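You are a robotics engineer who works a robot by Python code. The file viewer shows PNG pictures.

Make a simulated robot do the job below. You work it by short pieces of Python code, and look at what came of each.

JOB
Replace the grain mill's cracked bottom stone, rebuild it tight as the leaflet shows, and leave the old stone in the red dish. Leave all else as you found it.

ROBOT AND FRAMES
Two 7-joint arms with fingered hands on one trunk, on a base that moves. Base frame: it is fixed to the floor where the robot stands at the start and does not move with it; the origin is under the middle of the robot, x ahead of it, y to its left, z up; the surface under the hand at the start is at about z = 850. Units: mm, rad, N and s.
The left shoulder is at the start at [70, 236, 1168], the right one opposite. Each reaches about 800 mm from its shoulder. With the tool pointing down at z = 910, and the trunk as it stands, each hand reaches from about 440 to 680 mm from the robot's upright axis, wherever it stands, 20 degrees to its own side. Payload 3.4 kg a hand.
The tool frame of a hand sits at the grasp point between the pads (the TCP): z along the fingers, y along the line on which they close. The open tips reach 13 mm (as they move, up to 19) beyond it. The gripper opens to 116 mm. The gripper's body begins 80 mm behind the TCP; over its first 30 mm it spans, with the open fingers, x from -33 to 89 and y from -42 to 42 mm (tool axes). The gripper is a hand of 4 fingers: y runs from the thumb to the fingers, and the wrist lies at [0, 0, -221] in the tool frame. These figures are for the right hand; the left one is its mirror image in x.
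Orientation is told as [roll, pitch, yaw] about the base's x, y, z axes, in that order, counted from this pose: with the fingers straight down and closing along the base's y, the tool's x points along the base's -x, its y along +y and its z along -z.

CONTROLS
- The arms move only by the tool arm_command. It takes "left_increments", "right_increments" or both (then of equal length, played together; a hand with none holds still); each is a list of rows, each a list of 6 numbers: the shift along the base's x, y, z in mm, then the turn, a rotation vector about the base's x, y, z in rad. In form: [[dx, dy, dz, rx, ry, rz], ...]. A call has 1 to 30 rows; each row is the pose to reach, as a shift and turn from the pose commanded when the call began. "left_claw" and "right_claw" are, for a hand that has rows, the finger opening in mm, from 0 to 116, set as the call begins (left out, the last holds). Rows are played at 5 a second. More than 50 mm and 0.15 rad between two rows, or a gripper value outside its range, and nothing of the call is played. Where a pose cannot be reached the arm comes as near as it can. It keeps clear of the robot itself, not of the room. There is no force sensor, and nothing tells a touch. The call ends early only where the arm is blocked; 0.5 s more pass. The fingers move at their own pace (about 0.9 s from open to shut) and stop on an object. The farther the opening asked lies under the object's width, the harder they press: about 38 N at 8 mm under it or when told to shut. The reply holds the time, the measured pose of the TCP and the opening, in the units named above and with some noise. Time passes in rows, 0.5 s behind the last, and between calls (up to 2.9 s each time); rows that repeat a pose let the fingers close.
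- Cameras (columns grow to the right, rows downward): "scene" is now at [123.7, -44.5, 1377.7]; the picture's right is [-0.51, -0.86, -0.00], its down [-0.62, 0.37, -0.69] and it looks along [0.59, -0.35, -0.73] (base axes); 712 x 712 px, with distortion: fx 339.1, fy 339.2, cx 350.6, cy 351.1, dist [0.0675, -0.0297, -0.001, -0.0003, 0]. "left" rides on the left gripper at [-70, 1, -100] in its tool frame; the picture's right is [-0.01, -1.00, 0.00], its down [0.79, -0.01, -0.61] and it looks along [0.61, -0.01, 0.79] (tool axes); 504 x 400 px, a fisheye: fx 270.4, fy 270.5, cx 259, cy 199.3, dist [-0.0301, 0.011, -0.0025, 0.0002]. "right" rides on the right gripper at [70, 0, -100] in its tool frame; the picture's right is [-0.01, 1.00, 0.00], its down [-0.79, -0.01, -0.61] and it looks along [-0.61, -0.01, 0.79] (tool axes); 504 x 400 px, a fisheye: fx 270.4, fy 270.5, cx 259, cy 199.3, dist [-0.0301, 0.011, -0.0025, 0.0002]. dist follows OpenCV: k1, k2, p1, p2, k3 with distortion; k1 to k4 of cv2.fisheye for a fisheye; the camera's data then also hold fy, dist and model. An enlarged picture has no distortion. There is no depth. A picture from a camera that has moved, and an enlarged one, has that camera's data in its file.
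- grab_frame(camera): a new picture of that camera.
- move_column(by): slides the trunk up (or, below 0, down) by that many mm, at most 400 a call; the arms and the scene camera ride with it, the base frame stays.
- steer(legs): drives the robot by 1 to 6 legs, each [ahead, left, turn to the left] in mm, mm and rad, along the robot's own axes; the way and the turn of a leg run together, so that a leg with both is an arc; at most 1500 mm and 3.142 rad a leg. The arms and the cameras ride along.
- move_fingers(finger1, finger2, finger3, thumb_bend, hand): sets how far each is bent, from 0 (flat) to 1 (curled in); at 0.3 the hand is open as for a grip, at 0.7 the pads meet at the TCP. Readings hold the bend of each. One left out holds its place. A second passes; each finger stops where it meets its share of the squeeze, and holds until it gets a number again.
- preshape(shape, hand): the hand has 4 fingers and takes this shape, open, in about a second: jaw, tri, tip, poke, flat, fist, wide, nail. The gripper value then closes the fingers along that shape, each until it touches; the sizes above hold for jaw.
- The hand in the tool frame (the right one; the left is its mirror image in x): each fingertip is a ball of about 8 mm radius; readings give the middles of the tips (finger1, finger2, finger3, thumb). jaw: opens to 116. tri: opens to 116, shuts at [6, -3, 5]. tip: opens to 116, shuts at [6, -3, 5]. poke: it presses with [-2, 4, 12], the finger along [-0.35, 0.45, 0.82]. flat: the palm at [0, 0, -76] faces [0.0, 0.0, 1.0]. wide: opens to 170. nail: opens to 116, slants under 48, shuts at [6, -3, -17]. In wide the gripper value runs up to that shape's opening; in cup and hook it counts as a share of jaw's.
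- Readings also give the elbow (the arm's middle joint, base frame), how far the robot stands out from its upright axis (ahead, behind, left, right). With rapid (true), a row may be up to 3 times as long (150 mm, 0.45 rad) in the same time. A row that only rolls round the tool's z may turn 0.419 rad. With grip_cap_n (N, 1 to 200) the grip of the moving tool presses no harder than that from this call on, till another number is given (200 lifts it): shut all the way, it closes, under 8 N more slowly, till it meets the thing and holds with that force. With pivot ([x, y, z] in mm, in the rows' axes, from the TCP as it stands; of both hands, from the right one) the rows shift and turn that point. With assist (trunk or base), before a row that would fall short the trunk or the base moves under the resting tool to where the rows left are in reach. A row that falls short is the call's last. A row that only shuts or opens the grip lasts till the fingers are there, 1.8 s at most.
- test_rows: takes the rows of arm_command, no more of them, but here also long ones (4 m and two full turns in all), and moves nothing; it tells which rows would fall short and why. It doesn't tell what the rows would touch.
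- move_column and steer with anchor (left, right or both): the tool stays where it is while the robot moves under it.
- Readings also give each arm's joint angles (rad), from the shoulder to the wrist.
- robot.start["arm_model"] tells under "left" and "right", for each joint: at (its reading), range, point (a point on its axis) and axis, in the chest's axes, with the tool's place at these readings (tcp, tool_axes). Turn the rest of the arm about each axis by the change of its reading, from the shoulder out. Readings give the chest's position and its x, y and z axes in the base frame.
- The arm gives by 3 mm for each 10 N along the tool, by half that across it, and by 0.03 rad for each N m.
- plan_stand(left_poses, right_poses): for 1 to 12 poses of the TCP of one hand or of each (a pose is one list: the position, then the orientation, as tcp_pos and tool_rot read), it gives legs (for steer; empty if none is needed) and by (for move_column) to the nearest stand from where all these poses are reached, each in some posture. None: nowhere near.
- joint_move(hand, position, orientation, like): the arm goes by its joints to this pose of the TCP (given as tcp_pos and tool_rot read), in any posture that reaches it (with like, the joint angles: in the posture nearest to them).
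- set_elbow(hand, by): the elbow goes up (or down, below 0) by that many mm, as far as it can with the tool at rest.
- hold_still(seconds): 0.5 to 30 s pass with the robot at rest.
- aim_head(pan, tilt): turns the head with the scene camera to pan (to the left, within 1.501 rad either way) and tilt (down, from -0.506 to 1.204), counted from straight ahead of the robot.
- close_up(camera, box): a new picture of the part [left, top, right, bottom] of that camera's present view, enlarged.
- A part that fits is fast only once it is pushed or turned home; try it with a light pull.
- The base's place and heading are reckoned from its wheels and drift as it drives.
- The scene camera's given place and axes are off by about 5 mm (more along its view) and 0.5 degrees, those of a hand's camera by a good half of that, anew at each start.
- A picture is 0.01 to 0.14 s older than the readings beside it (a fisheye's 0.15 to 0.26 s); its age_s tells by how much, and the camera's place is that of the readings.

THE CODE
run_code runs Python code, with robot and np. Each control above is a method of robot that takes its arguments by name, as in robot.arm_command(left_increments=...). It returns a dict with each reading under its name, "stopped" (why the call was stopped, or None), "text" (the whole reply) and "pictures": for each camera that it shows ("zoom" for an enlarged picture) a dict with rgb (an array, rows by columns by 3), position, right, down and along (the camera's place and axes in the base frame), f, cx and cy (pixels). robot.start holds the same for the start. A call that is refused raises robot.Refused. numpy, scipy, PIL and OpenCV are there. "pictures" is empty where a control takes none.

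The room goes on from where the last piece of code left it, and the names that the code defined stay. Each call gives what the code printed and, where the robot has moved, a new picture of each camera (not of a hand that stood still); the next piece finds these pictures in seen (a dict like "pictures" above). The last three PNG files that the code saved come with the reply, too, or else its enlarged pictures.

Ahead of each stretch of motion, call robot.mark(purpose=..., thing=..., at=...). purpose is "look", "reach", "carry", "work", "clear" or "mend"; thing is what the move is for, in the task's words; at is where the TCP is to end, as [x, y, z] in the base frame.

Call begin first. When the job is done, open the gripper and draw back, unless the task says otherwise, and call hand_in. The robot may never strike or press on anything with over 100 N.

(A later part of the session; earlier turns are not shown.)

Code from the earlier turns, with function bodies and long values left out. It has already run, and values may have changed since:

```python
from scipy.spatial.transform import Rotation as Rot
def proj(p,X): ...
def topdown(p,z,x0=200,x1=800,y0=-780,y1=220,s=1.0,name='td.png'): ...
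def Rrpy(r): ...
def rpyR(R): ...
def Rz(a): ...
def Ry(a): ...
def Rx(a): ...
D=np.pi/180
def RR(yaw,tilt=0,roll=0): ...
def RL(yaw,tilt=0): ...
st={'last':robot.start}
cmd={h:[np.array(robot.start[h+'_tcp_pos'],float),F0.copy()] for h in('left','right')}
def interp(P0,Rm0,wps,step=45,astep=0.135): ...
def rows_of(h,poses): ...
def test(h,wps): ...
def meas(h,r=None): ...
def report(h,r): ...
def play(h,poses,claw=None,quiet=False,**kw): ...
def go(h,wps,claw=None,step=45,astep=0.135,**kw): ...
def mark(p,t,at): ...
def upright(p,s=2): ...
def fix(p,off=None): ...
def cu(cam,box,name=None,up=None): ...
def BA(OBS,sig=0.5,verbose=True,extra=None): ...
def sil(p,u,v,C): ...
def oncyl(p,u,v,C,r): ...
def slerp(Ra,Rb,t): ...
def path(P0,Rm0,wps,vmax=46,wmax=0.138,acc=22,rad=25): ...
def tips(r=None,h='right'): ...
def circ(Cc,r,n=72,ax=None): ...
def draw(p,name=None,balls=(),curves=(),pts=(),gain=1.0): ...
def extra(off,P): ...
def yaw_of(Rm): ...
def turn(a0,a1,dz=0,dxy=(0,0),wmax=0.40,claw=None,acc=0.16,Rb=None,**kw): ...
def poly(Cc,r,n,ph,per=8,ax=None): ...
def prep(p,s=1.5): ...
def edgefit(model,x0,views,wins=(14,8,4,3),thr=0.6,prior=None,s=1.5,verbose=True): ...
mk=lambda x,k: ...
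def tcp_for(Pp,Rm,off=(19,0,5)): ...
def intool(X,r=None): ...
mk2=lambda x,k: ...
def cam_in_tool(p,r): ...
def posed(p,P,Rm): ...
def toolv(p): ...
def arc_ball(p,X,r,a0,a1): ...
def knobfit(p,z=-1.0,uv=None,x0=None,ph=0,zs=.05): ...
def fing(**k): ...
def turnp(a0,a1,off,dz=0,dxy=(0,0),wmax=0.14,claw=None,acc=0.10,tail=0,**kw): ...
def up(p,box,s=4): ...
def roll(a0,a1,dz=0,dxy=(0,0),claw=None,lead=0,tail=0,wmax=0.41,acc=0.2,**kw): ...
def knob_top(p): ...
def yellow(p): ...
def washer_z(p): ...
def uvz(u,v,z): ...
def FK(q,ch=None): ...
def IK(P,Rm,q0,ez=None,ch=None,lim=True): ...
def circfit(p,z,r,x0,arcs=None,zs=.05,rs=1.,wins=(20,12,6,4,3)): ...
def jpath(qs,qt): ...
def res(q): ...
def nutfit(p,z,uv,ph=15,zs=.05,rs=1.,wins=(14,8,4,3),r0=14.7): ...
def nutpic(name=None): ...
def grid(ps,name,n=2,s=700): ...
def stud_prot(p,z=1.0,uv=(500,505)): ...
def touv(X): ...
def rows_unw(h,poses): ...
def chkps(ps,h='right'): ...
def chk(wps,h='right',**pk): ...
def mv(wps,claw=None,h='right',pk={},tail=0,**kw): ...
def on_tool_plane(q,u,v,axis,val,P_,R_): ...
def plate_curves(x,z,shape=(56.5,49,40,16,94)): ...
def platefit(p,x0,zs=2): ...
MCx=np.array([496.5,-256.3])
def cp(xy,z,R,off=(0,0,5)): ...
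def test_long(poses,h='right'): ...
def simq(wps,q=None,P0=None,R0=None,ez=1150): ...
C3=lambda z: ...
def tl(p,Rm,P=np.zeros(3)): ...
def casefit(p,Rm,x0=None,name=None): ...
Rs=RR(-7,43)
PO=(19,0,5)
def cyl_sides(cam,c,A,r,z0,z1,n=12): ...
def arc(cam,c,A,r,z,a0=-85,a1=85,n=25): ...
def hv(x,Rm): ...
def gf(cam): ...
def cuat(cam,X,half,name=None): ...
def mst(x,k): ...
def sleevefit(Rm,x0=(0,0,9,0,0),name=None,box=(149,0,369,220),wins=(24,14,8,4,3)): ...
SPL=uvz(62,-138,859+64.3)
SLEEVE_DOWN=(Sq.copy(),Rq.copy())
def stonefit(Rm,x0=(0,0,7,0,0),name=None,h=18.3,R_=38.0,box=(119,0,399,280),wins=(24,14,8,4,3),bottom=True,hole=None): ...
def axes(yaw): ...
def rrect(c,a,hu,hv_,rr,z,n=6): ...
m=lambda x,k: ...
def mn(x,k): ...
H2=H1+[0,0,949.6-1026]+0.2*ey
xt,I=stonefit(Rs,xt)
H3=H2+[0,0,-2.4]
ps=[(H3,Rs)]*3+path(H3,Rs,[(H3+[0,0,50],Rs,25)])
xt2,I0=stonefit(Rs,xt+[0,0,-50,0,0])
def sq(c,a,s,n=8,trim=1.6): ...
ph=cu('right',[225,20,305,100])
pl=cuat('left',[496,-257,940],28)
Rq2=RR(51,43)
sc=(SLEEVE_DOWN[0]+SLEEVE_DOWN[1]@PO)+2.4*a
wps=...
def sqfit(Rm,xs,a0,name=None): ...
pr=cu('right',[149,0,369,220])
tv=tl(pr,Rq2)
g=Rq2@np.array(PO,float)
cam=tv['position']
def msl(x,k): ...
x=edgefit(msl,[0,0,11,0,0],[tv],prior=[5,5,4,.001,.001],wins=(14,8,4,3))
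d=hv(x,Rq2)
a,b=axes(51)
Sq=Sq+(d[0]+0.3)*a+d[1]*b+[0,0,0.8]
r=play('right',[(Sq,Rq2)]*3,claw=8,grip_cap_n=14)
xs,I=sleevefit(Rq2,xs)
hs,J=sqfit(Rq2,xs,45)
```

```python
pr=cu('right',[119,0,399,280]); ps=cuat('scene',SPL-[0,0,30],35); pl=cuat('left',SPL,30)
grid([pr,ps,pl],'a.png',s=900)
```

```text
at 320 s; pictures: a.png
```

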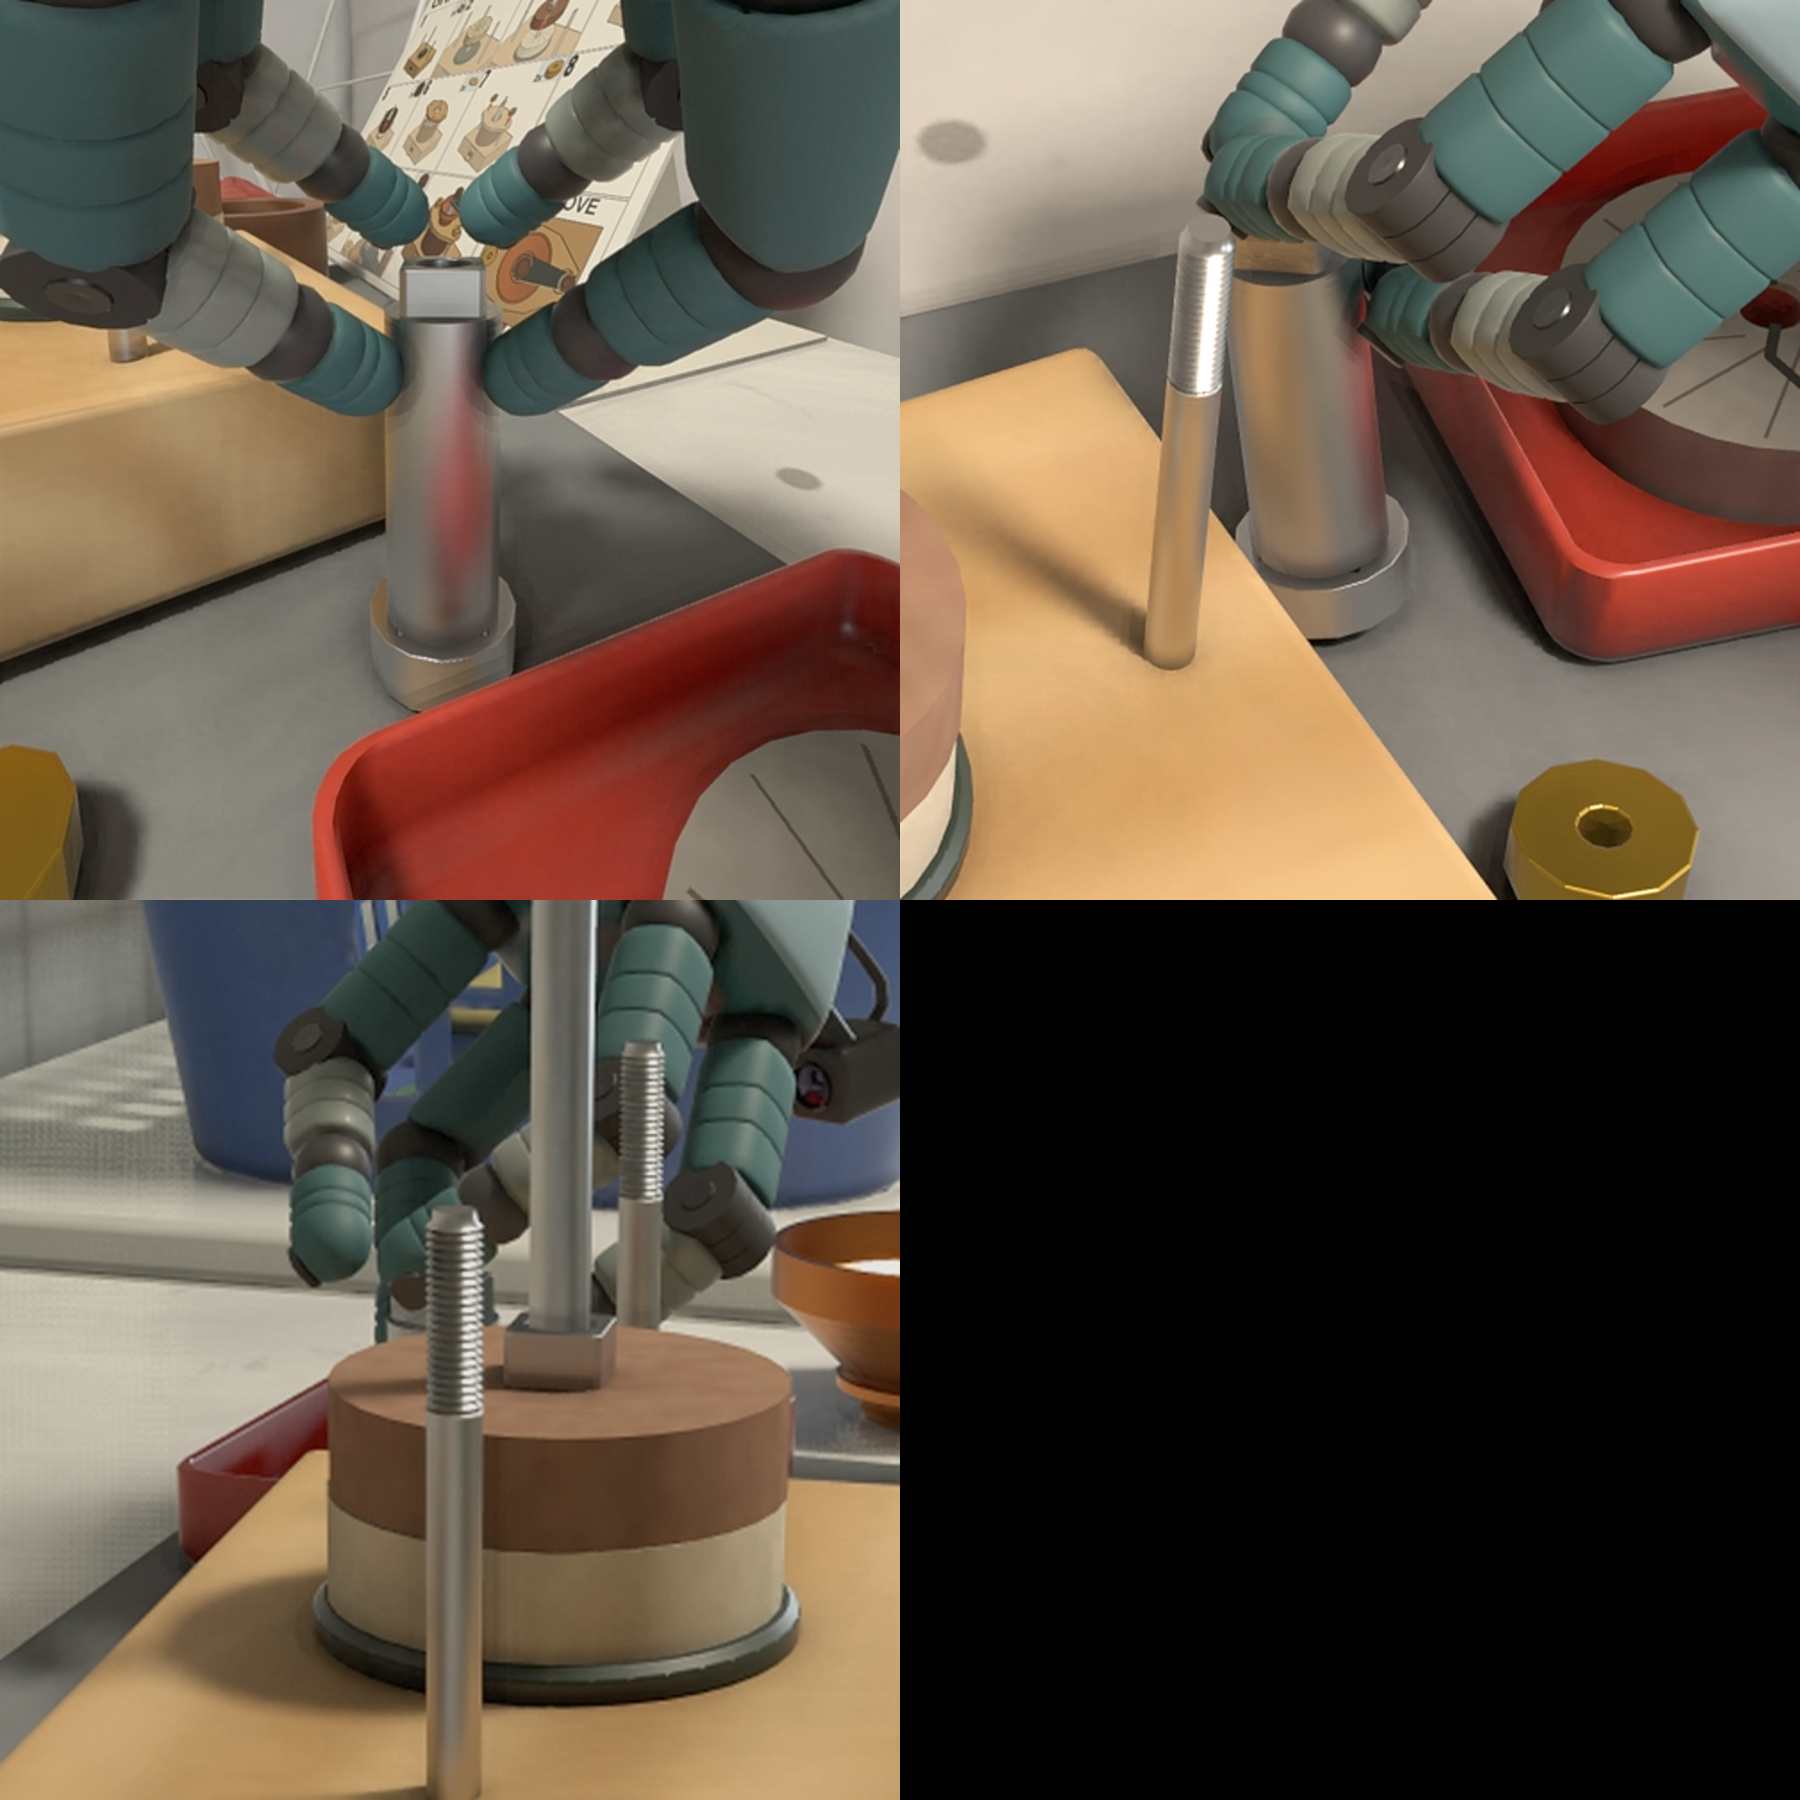

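```python
mark('mend','drive sleeve',Sq)
r=robot.hold_still(seconds=0.5); st['last']=r; report('right',r); print(r['right_fingertips'])
pr=cu('right',[119,0,399,280]); ps=cuat('scene',SPL-[0,0,30],35)
grid([pr,ps],'a.png',s=900)
```

```text
right t=320.2 cmd [ 531.05 -395.23  940.41] err [ 0.85 -1.17 -0.21] rot err mrad [-1. -1.  3.] w 8.4 bend [0.71, 0.71, 0.71, 0.67] j7 0.489 stopped None
[[19.7, 5.6, 1.8], [-19.6, 7.3, 3.3], [-18.8, -7.4, 3.0], [18.8, -8.7, 4.1]]
at 320 s; pictures: scene, right, a.png
```

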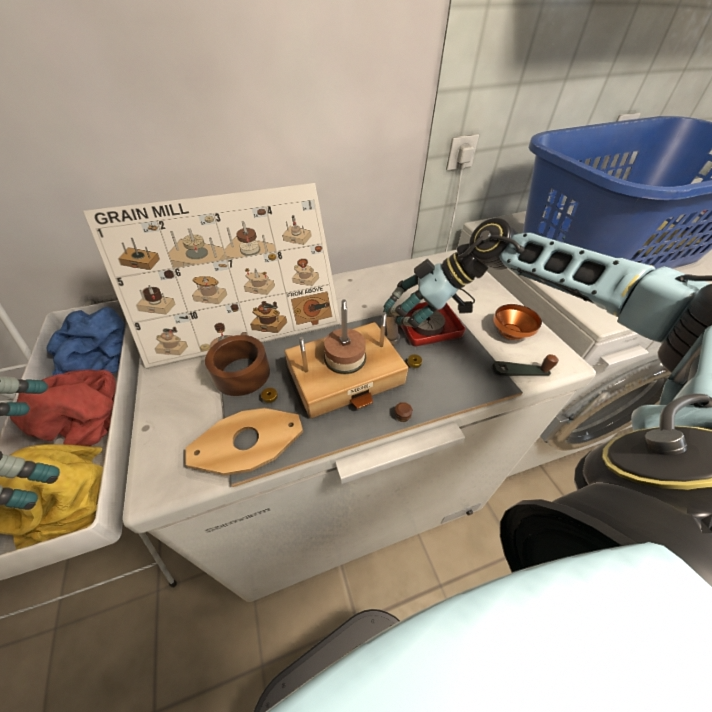

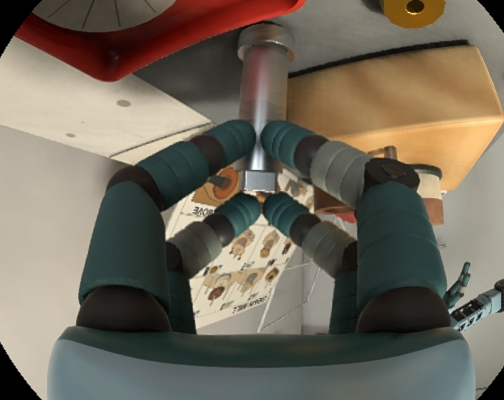

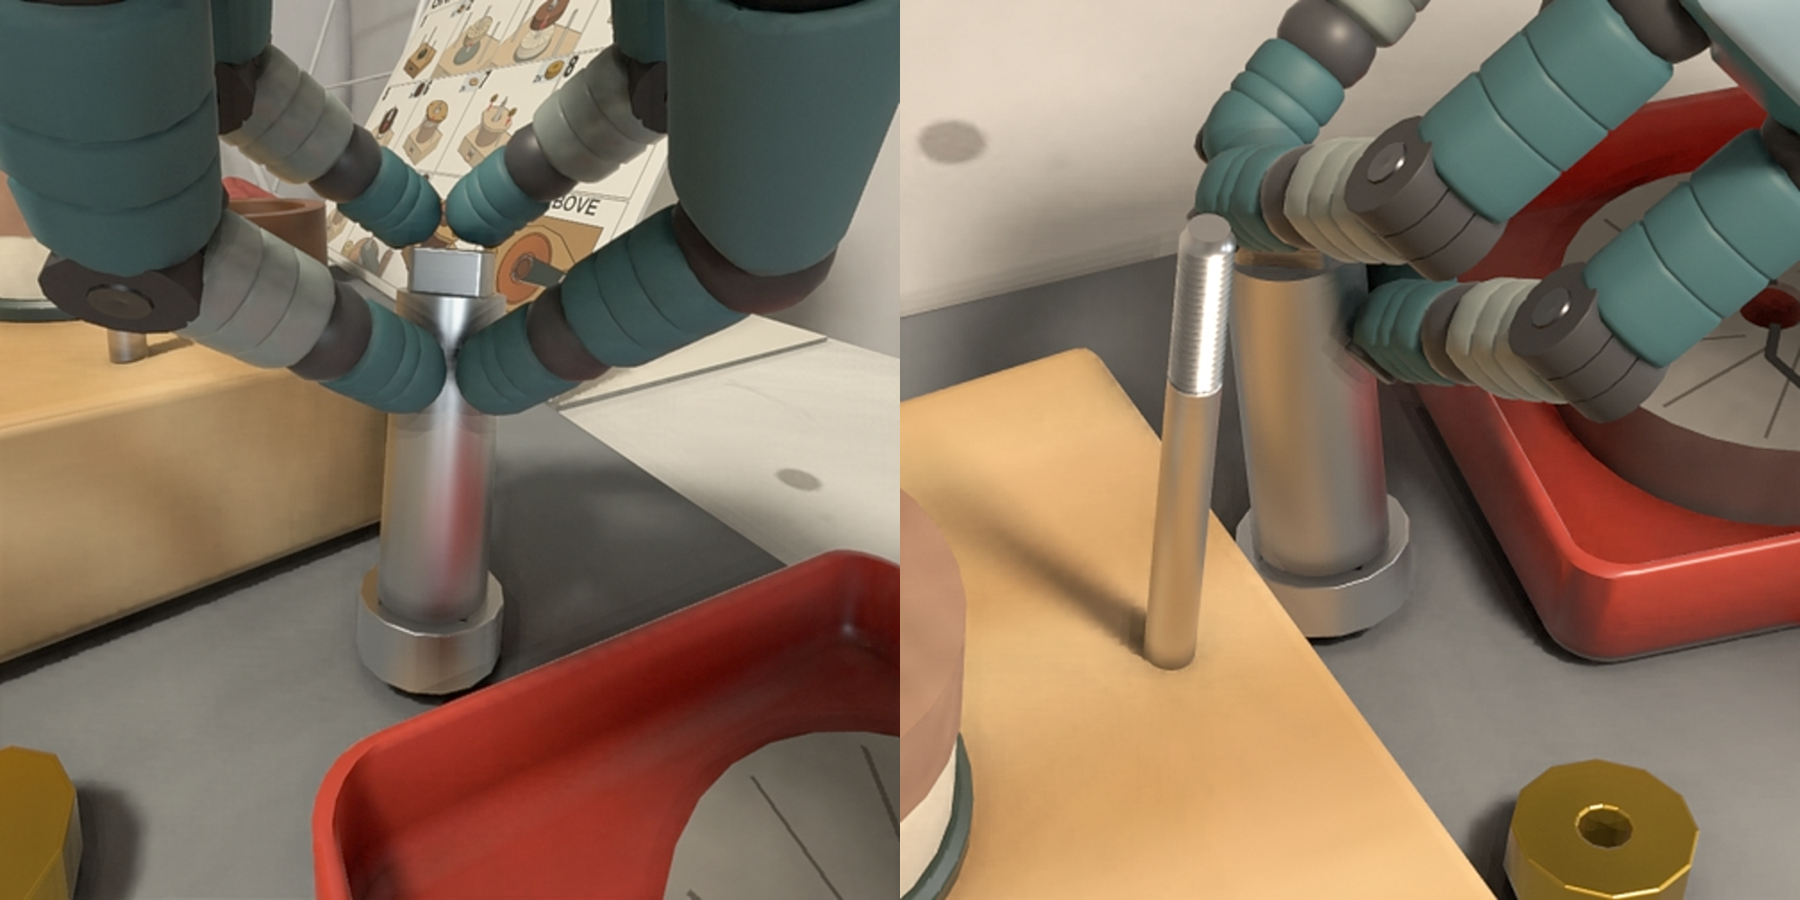

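```python
P0=cmd['right'][0].copy()
r=mv([(P0+15*a+[0,0,3],Rq2,5)],tail=0)
Sq=P0-2.0*a+[0,0,1.0]
ps=[(cmd['right'][0],Rq2)]+path(cmd['right'][0],Rq2,[(Sq,Rq2,10)])
r=play('right',ps+[ps[-1]],claw=44); print(r['right_fingertips'])
def sleevefree(Rm,x0=(0,0,10,0,0),wins=(24,14,8,4,3)):
    pr=cu('right',[149,0,369,220]); tv=tl(pr,Rm); g=Rm@np.array(PO,float); cam=tv['position']
    def m(x,k):
        A=np.eye(3); c=g+x[:3]
        return cyl_sides(cam,c,A,11.45,-55,-2,25)+[arc(cam,c,A,11.45,0),arc(cam,c,A,14.9,-62,-120,120)]+cyl_sides(cam,c,A,14.9,-72,-63,5)
    x=edgefit(m,list(x0)[:3],[tv],prior=[5,5,4],wins=wins); print('upright fit',hv(x,Rm))
    return np.r_[x,0,0],draw(tv,curves=m(x,0),gain=1.5)
xs,I=sleevefree(Rq2); hs,J=sqfit(Rq2,xs,48)
grid([I,J,cuat('scene',SPL-[0,0,30],35)],'a.png',s=900)
```

```text
right t=321.5 cmd [ 521.61 -406.89  943.41] err [-0.51 -0.11 -1.11] rot err mrad [-0.  0.  4.] w 7.8 bend [0.68, 0.67, 0.67, 0.67] j7 0.452 stopped None
right t=323.2 cmd [ 532.3  -393.68  941.41] err [ 1.9  -1.42 -0.81] rot err mrad [-2.  2.  3.] w 43.4 bend [0.55, 0.55, 0.55, 0.55] j7 0.497 stopped None
[[19.2, 29.8, 4.6], [-19.3, 30.1, 4.6], [-19.0, -30.6, 5.4], [18.2, -30.3, 4.9]]
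fit [1.41 0.65 8.85] n [104] inl 0.91
upright fit [-1.4  -0.69  8.85]
square heading 55.2 [0.75 1.13 8.1  8.37]
at 323 s; pictures: scene, right, a.png
```

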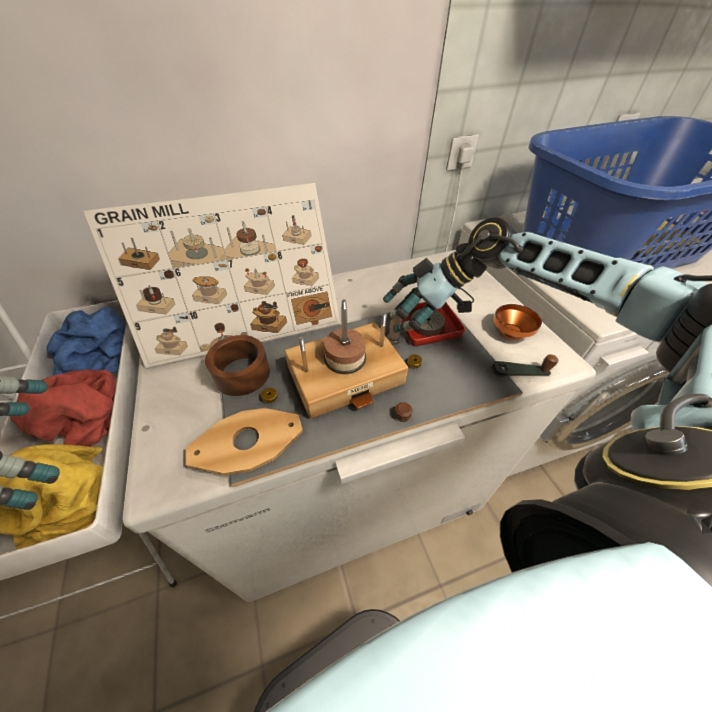

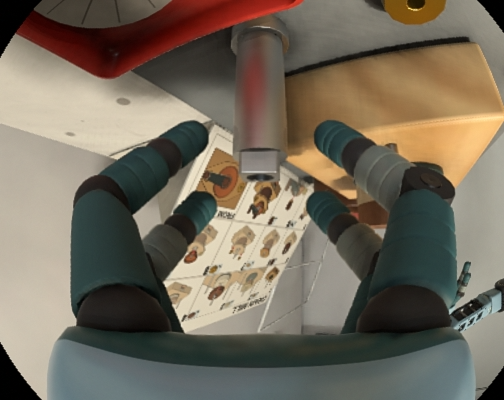

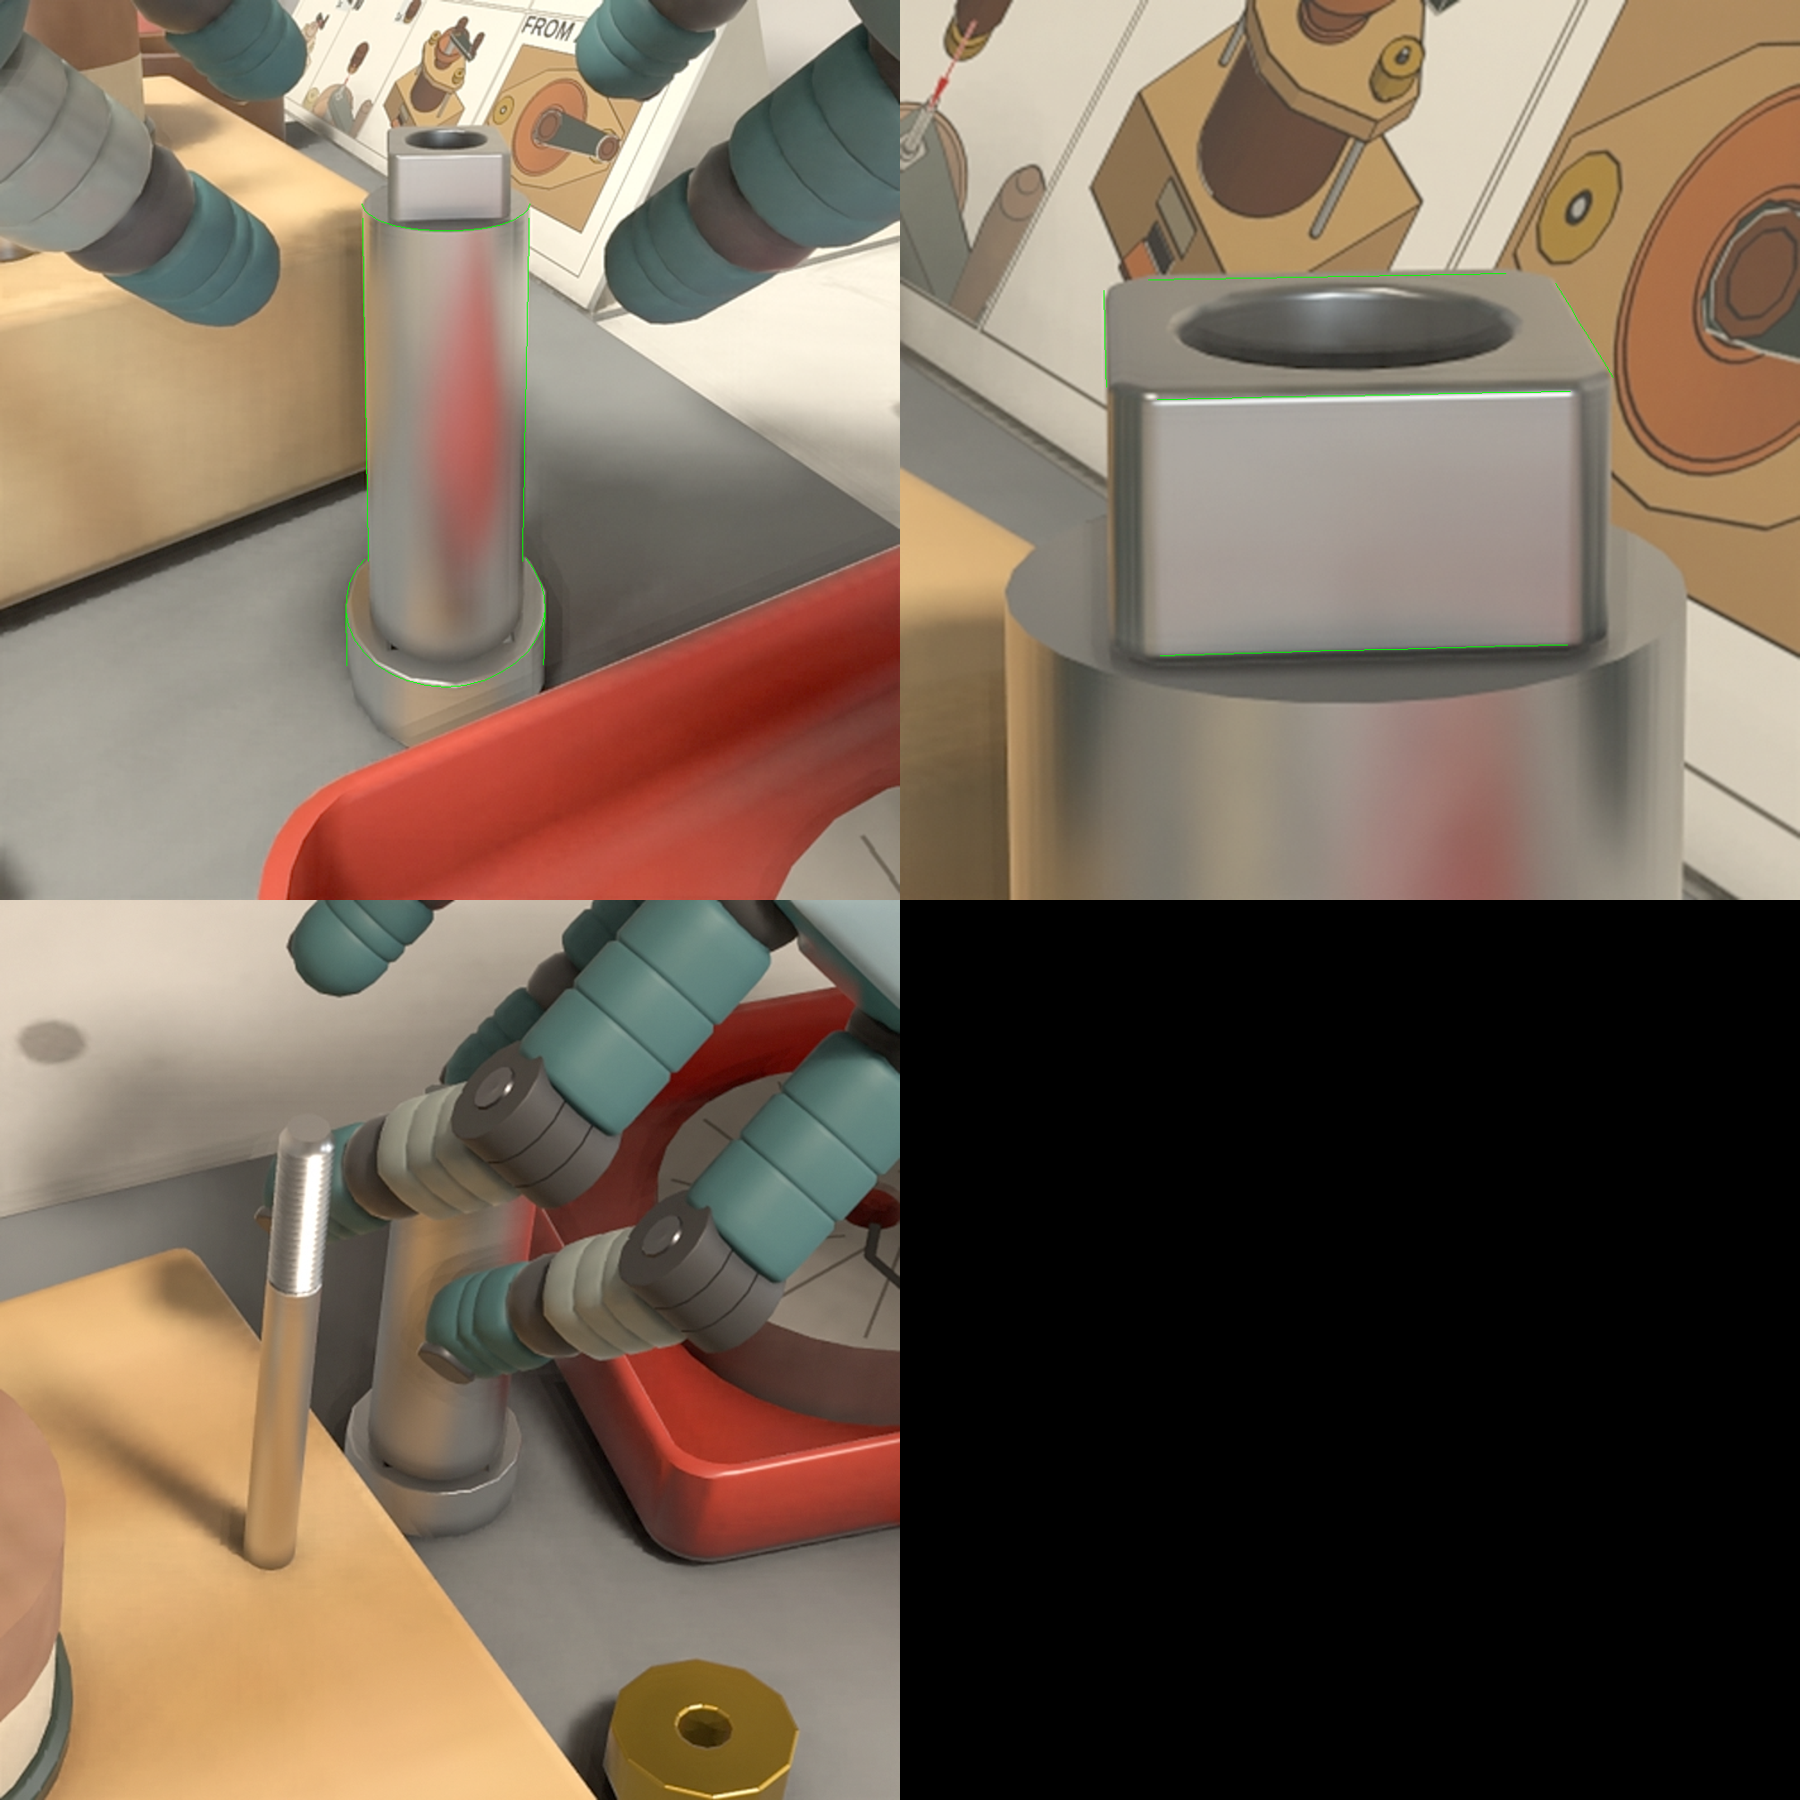

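```python
g=cmd['right'][0]+Rq2@PO+np.r_[xs[:2],0]
Rq3=RR(61,43); a,b=axes(61)
Sq=cp((g-1.6*a)[:2],g[2],Rq3,PO)
r=mv([(Sq,Rq3)],tail=1)
xs,I=sleevefree(Rq3,(0,0,9,0,0))
tv=tl(cu('right',[189,90,329,230]),Rq3)
grid([I,draw(tv,balls=[(Rq3@np.array(t),8) for t in r['right_fingertips']],gain=1.4)],'a.png',s=900); print(r['right_fingertips'])
```

```text
right t=324.1 cmd [ 532.98 -390.6   941.41] err [ 1.12 -1.6   0.09] rot err mrad [2. 2. 0.] w 43.3 bend [0.55, 0.55, 0.55, 0.55] j7 0.314 stopped None
fit [ 0.11 -1.71  8.96] n [99] inl 0.77
upright fit [ 1.45 -0.93  8.96]
[[19.2, 29.8, 4.6], [-19.3, 30.1, 4.6], [-19.0, -30.6, 5.4], [18.2, -30.3, 4.9]]
at 324 s; pictures: scene, right, a.png
```

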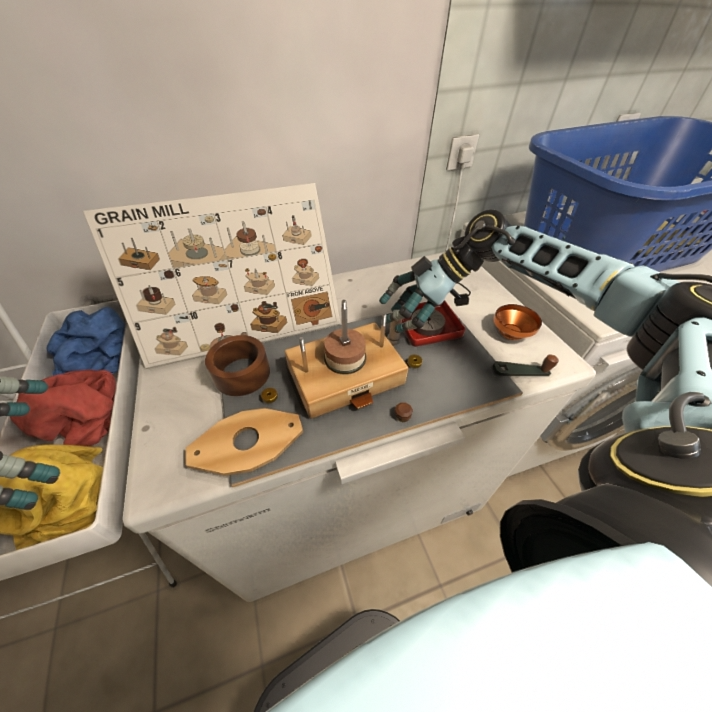

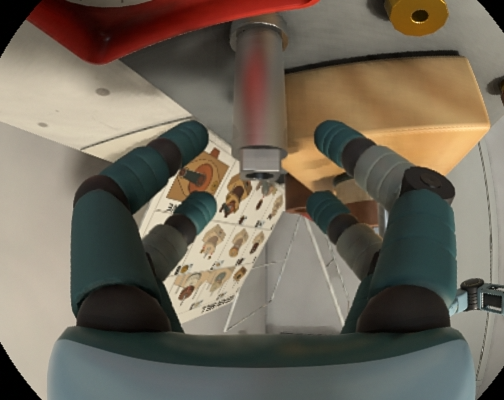

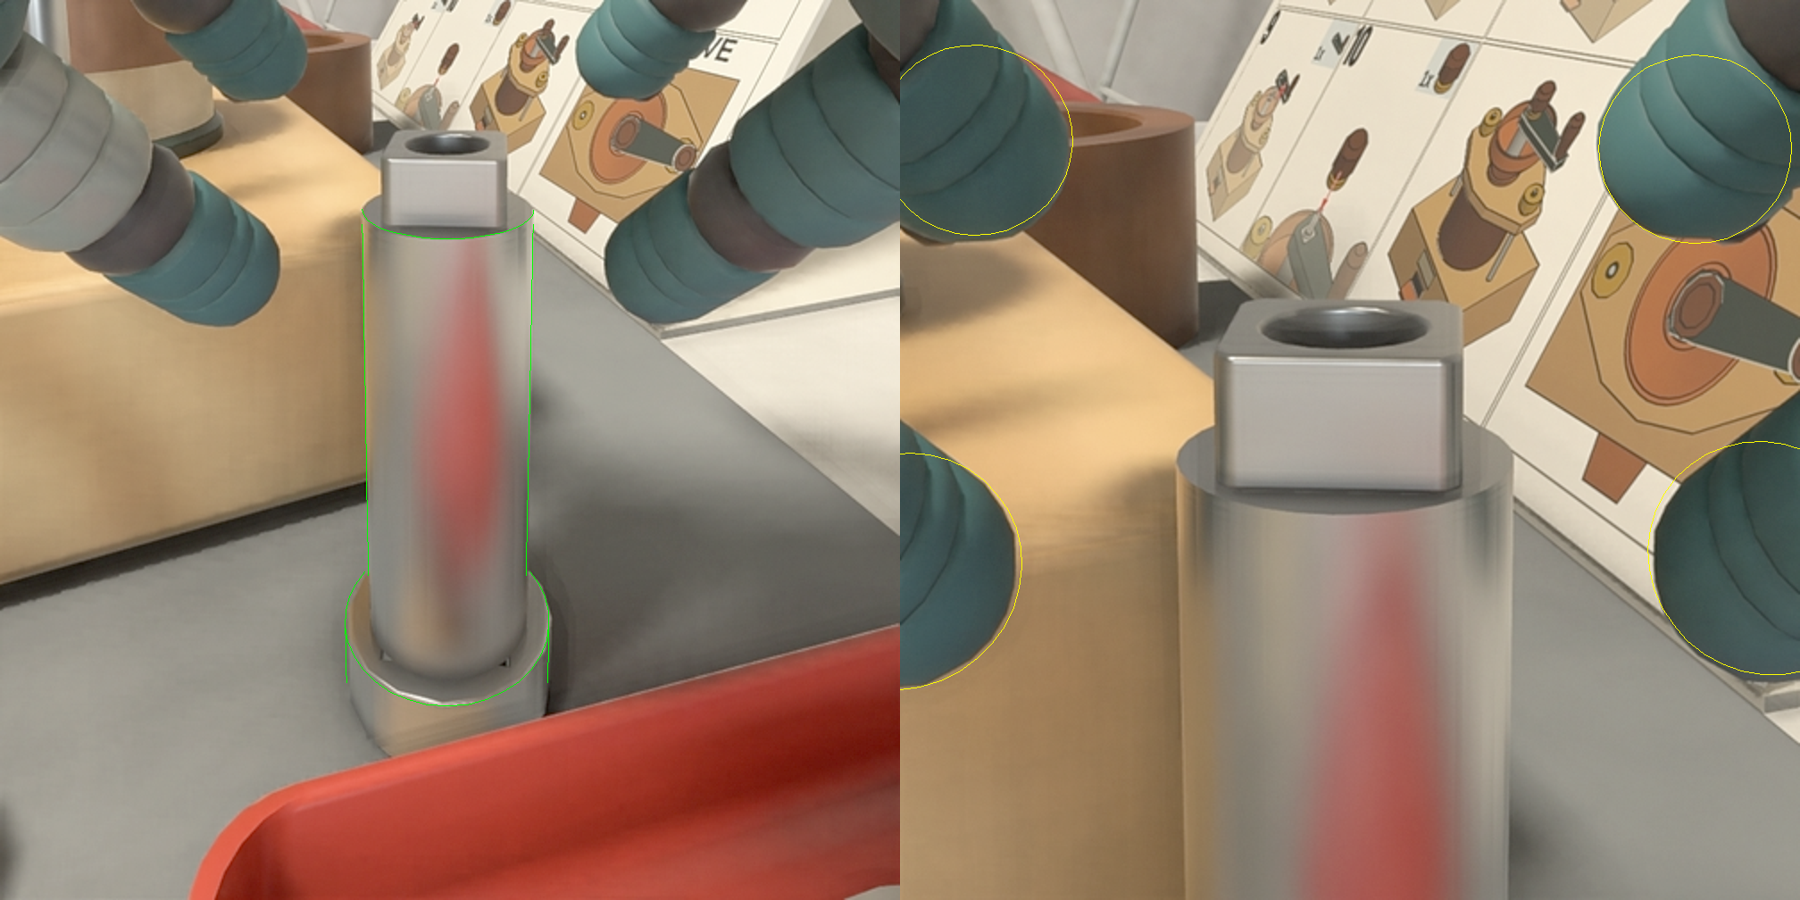

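```python
Sq=Sq-0.8*b
r=play('right',[(Sq,Rq3)]*4,claw=8,grip_cap_n=12); print(r['right_fingertips'])
xs,I=sleevefit(Rq3,xs); hs,J=sqfit(Rq3,xs,55)
grid([I,J],'a.png',s=900)
```

```text
right t=325.6 cmd [ 533.68 -390.99  941.41] err [ 0.72 -1.31 -0.01] rot err mrad [ 1.  0. -1.] w 16.8 bend [0.64, 0.72, 0.72, 0.63] j7 0.316 stopped None
[[19.0, 16.0, 4.4], [-18.6, 5.9, 0.5], [-19.3, -6.6, 1.0], [19.2, -15.5, 4.3]]
top [ 3.62  0.84 10.35] bottom [  2.51  -1.43 -62.61] tilt mrad [ -1.8 -34.6]
square heading 48.4 [0.25 1.38 8.25 8.53]
at 326 s; pictures: scene, right, a.png
```

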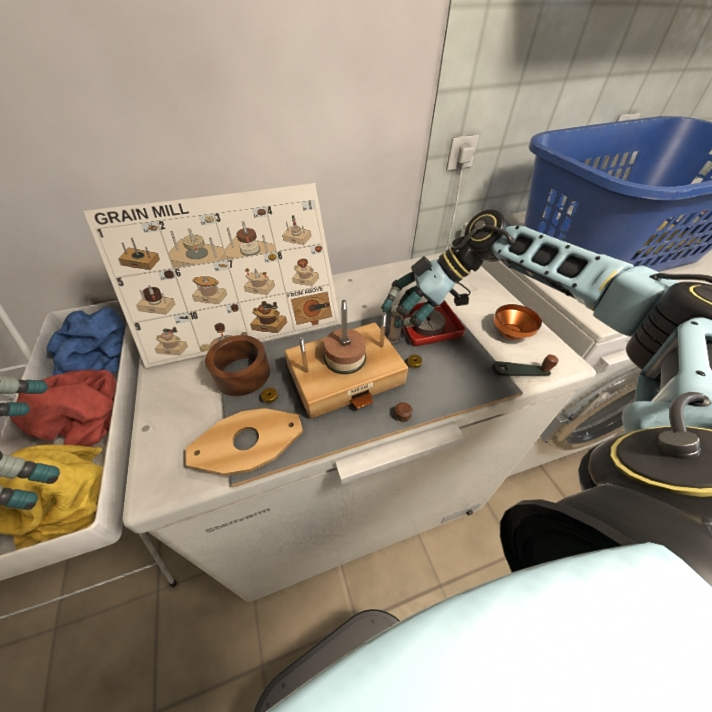

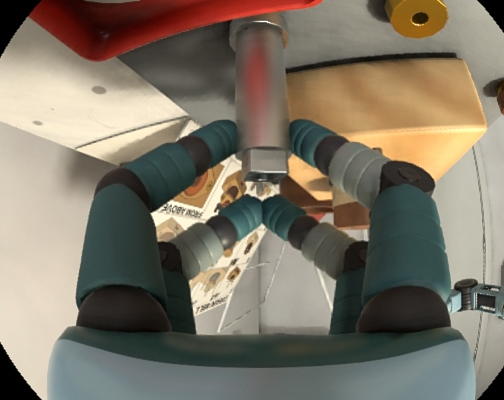

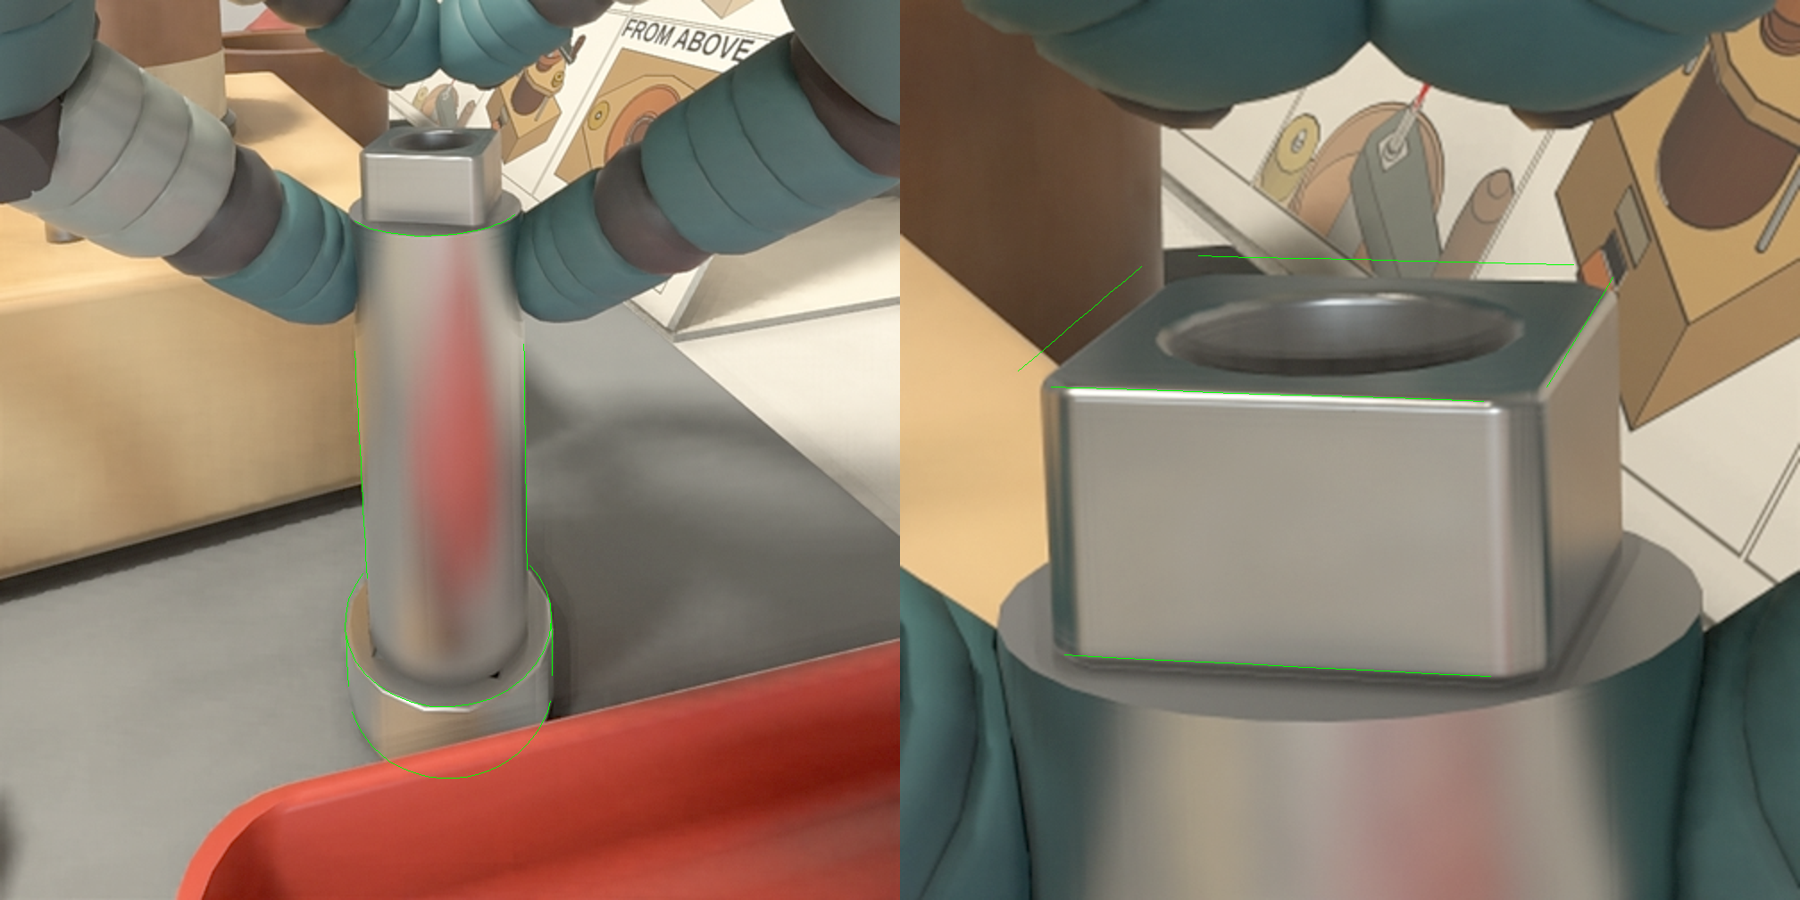

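```python
mark('carry','drive sleeve',cp((496,-257),1021,RR(6,43),PO))
r=mv([(Sq+[0,0,10],Rq3,5)],tail=1); print(r['right_fingertips'])
xs,I=sleevefit(Rq3,xs); hs,J=sqfit(Rq3,xs,47)
grid([I,J],'a.png',s=900)
```

```text
right t=326.8 cmd [ 533.68 -390.99  951.41] err [ 0.02 -0.31 -0.11] rot err mrad [ 1.  0. -1.] w 16.8 bend [0.64, 0.72, 0.72, 0.63] j7 0.333 stopped None
[[19.0, 16.0, 4.4], [-18.6, 5.9, 0.5], [-19.3, -6.6, 1.0], [19.2, -15.5, 4.3]]
top [ 3.65  0.81 10.27] bottom [  2.96  -1.66 -62.69] tilt mrad [ -8.1 -34.2]
square heading 46.7 [0.25 0.52 7.58 8.51]
at 327 s; pictures: scene, right, a.png
```

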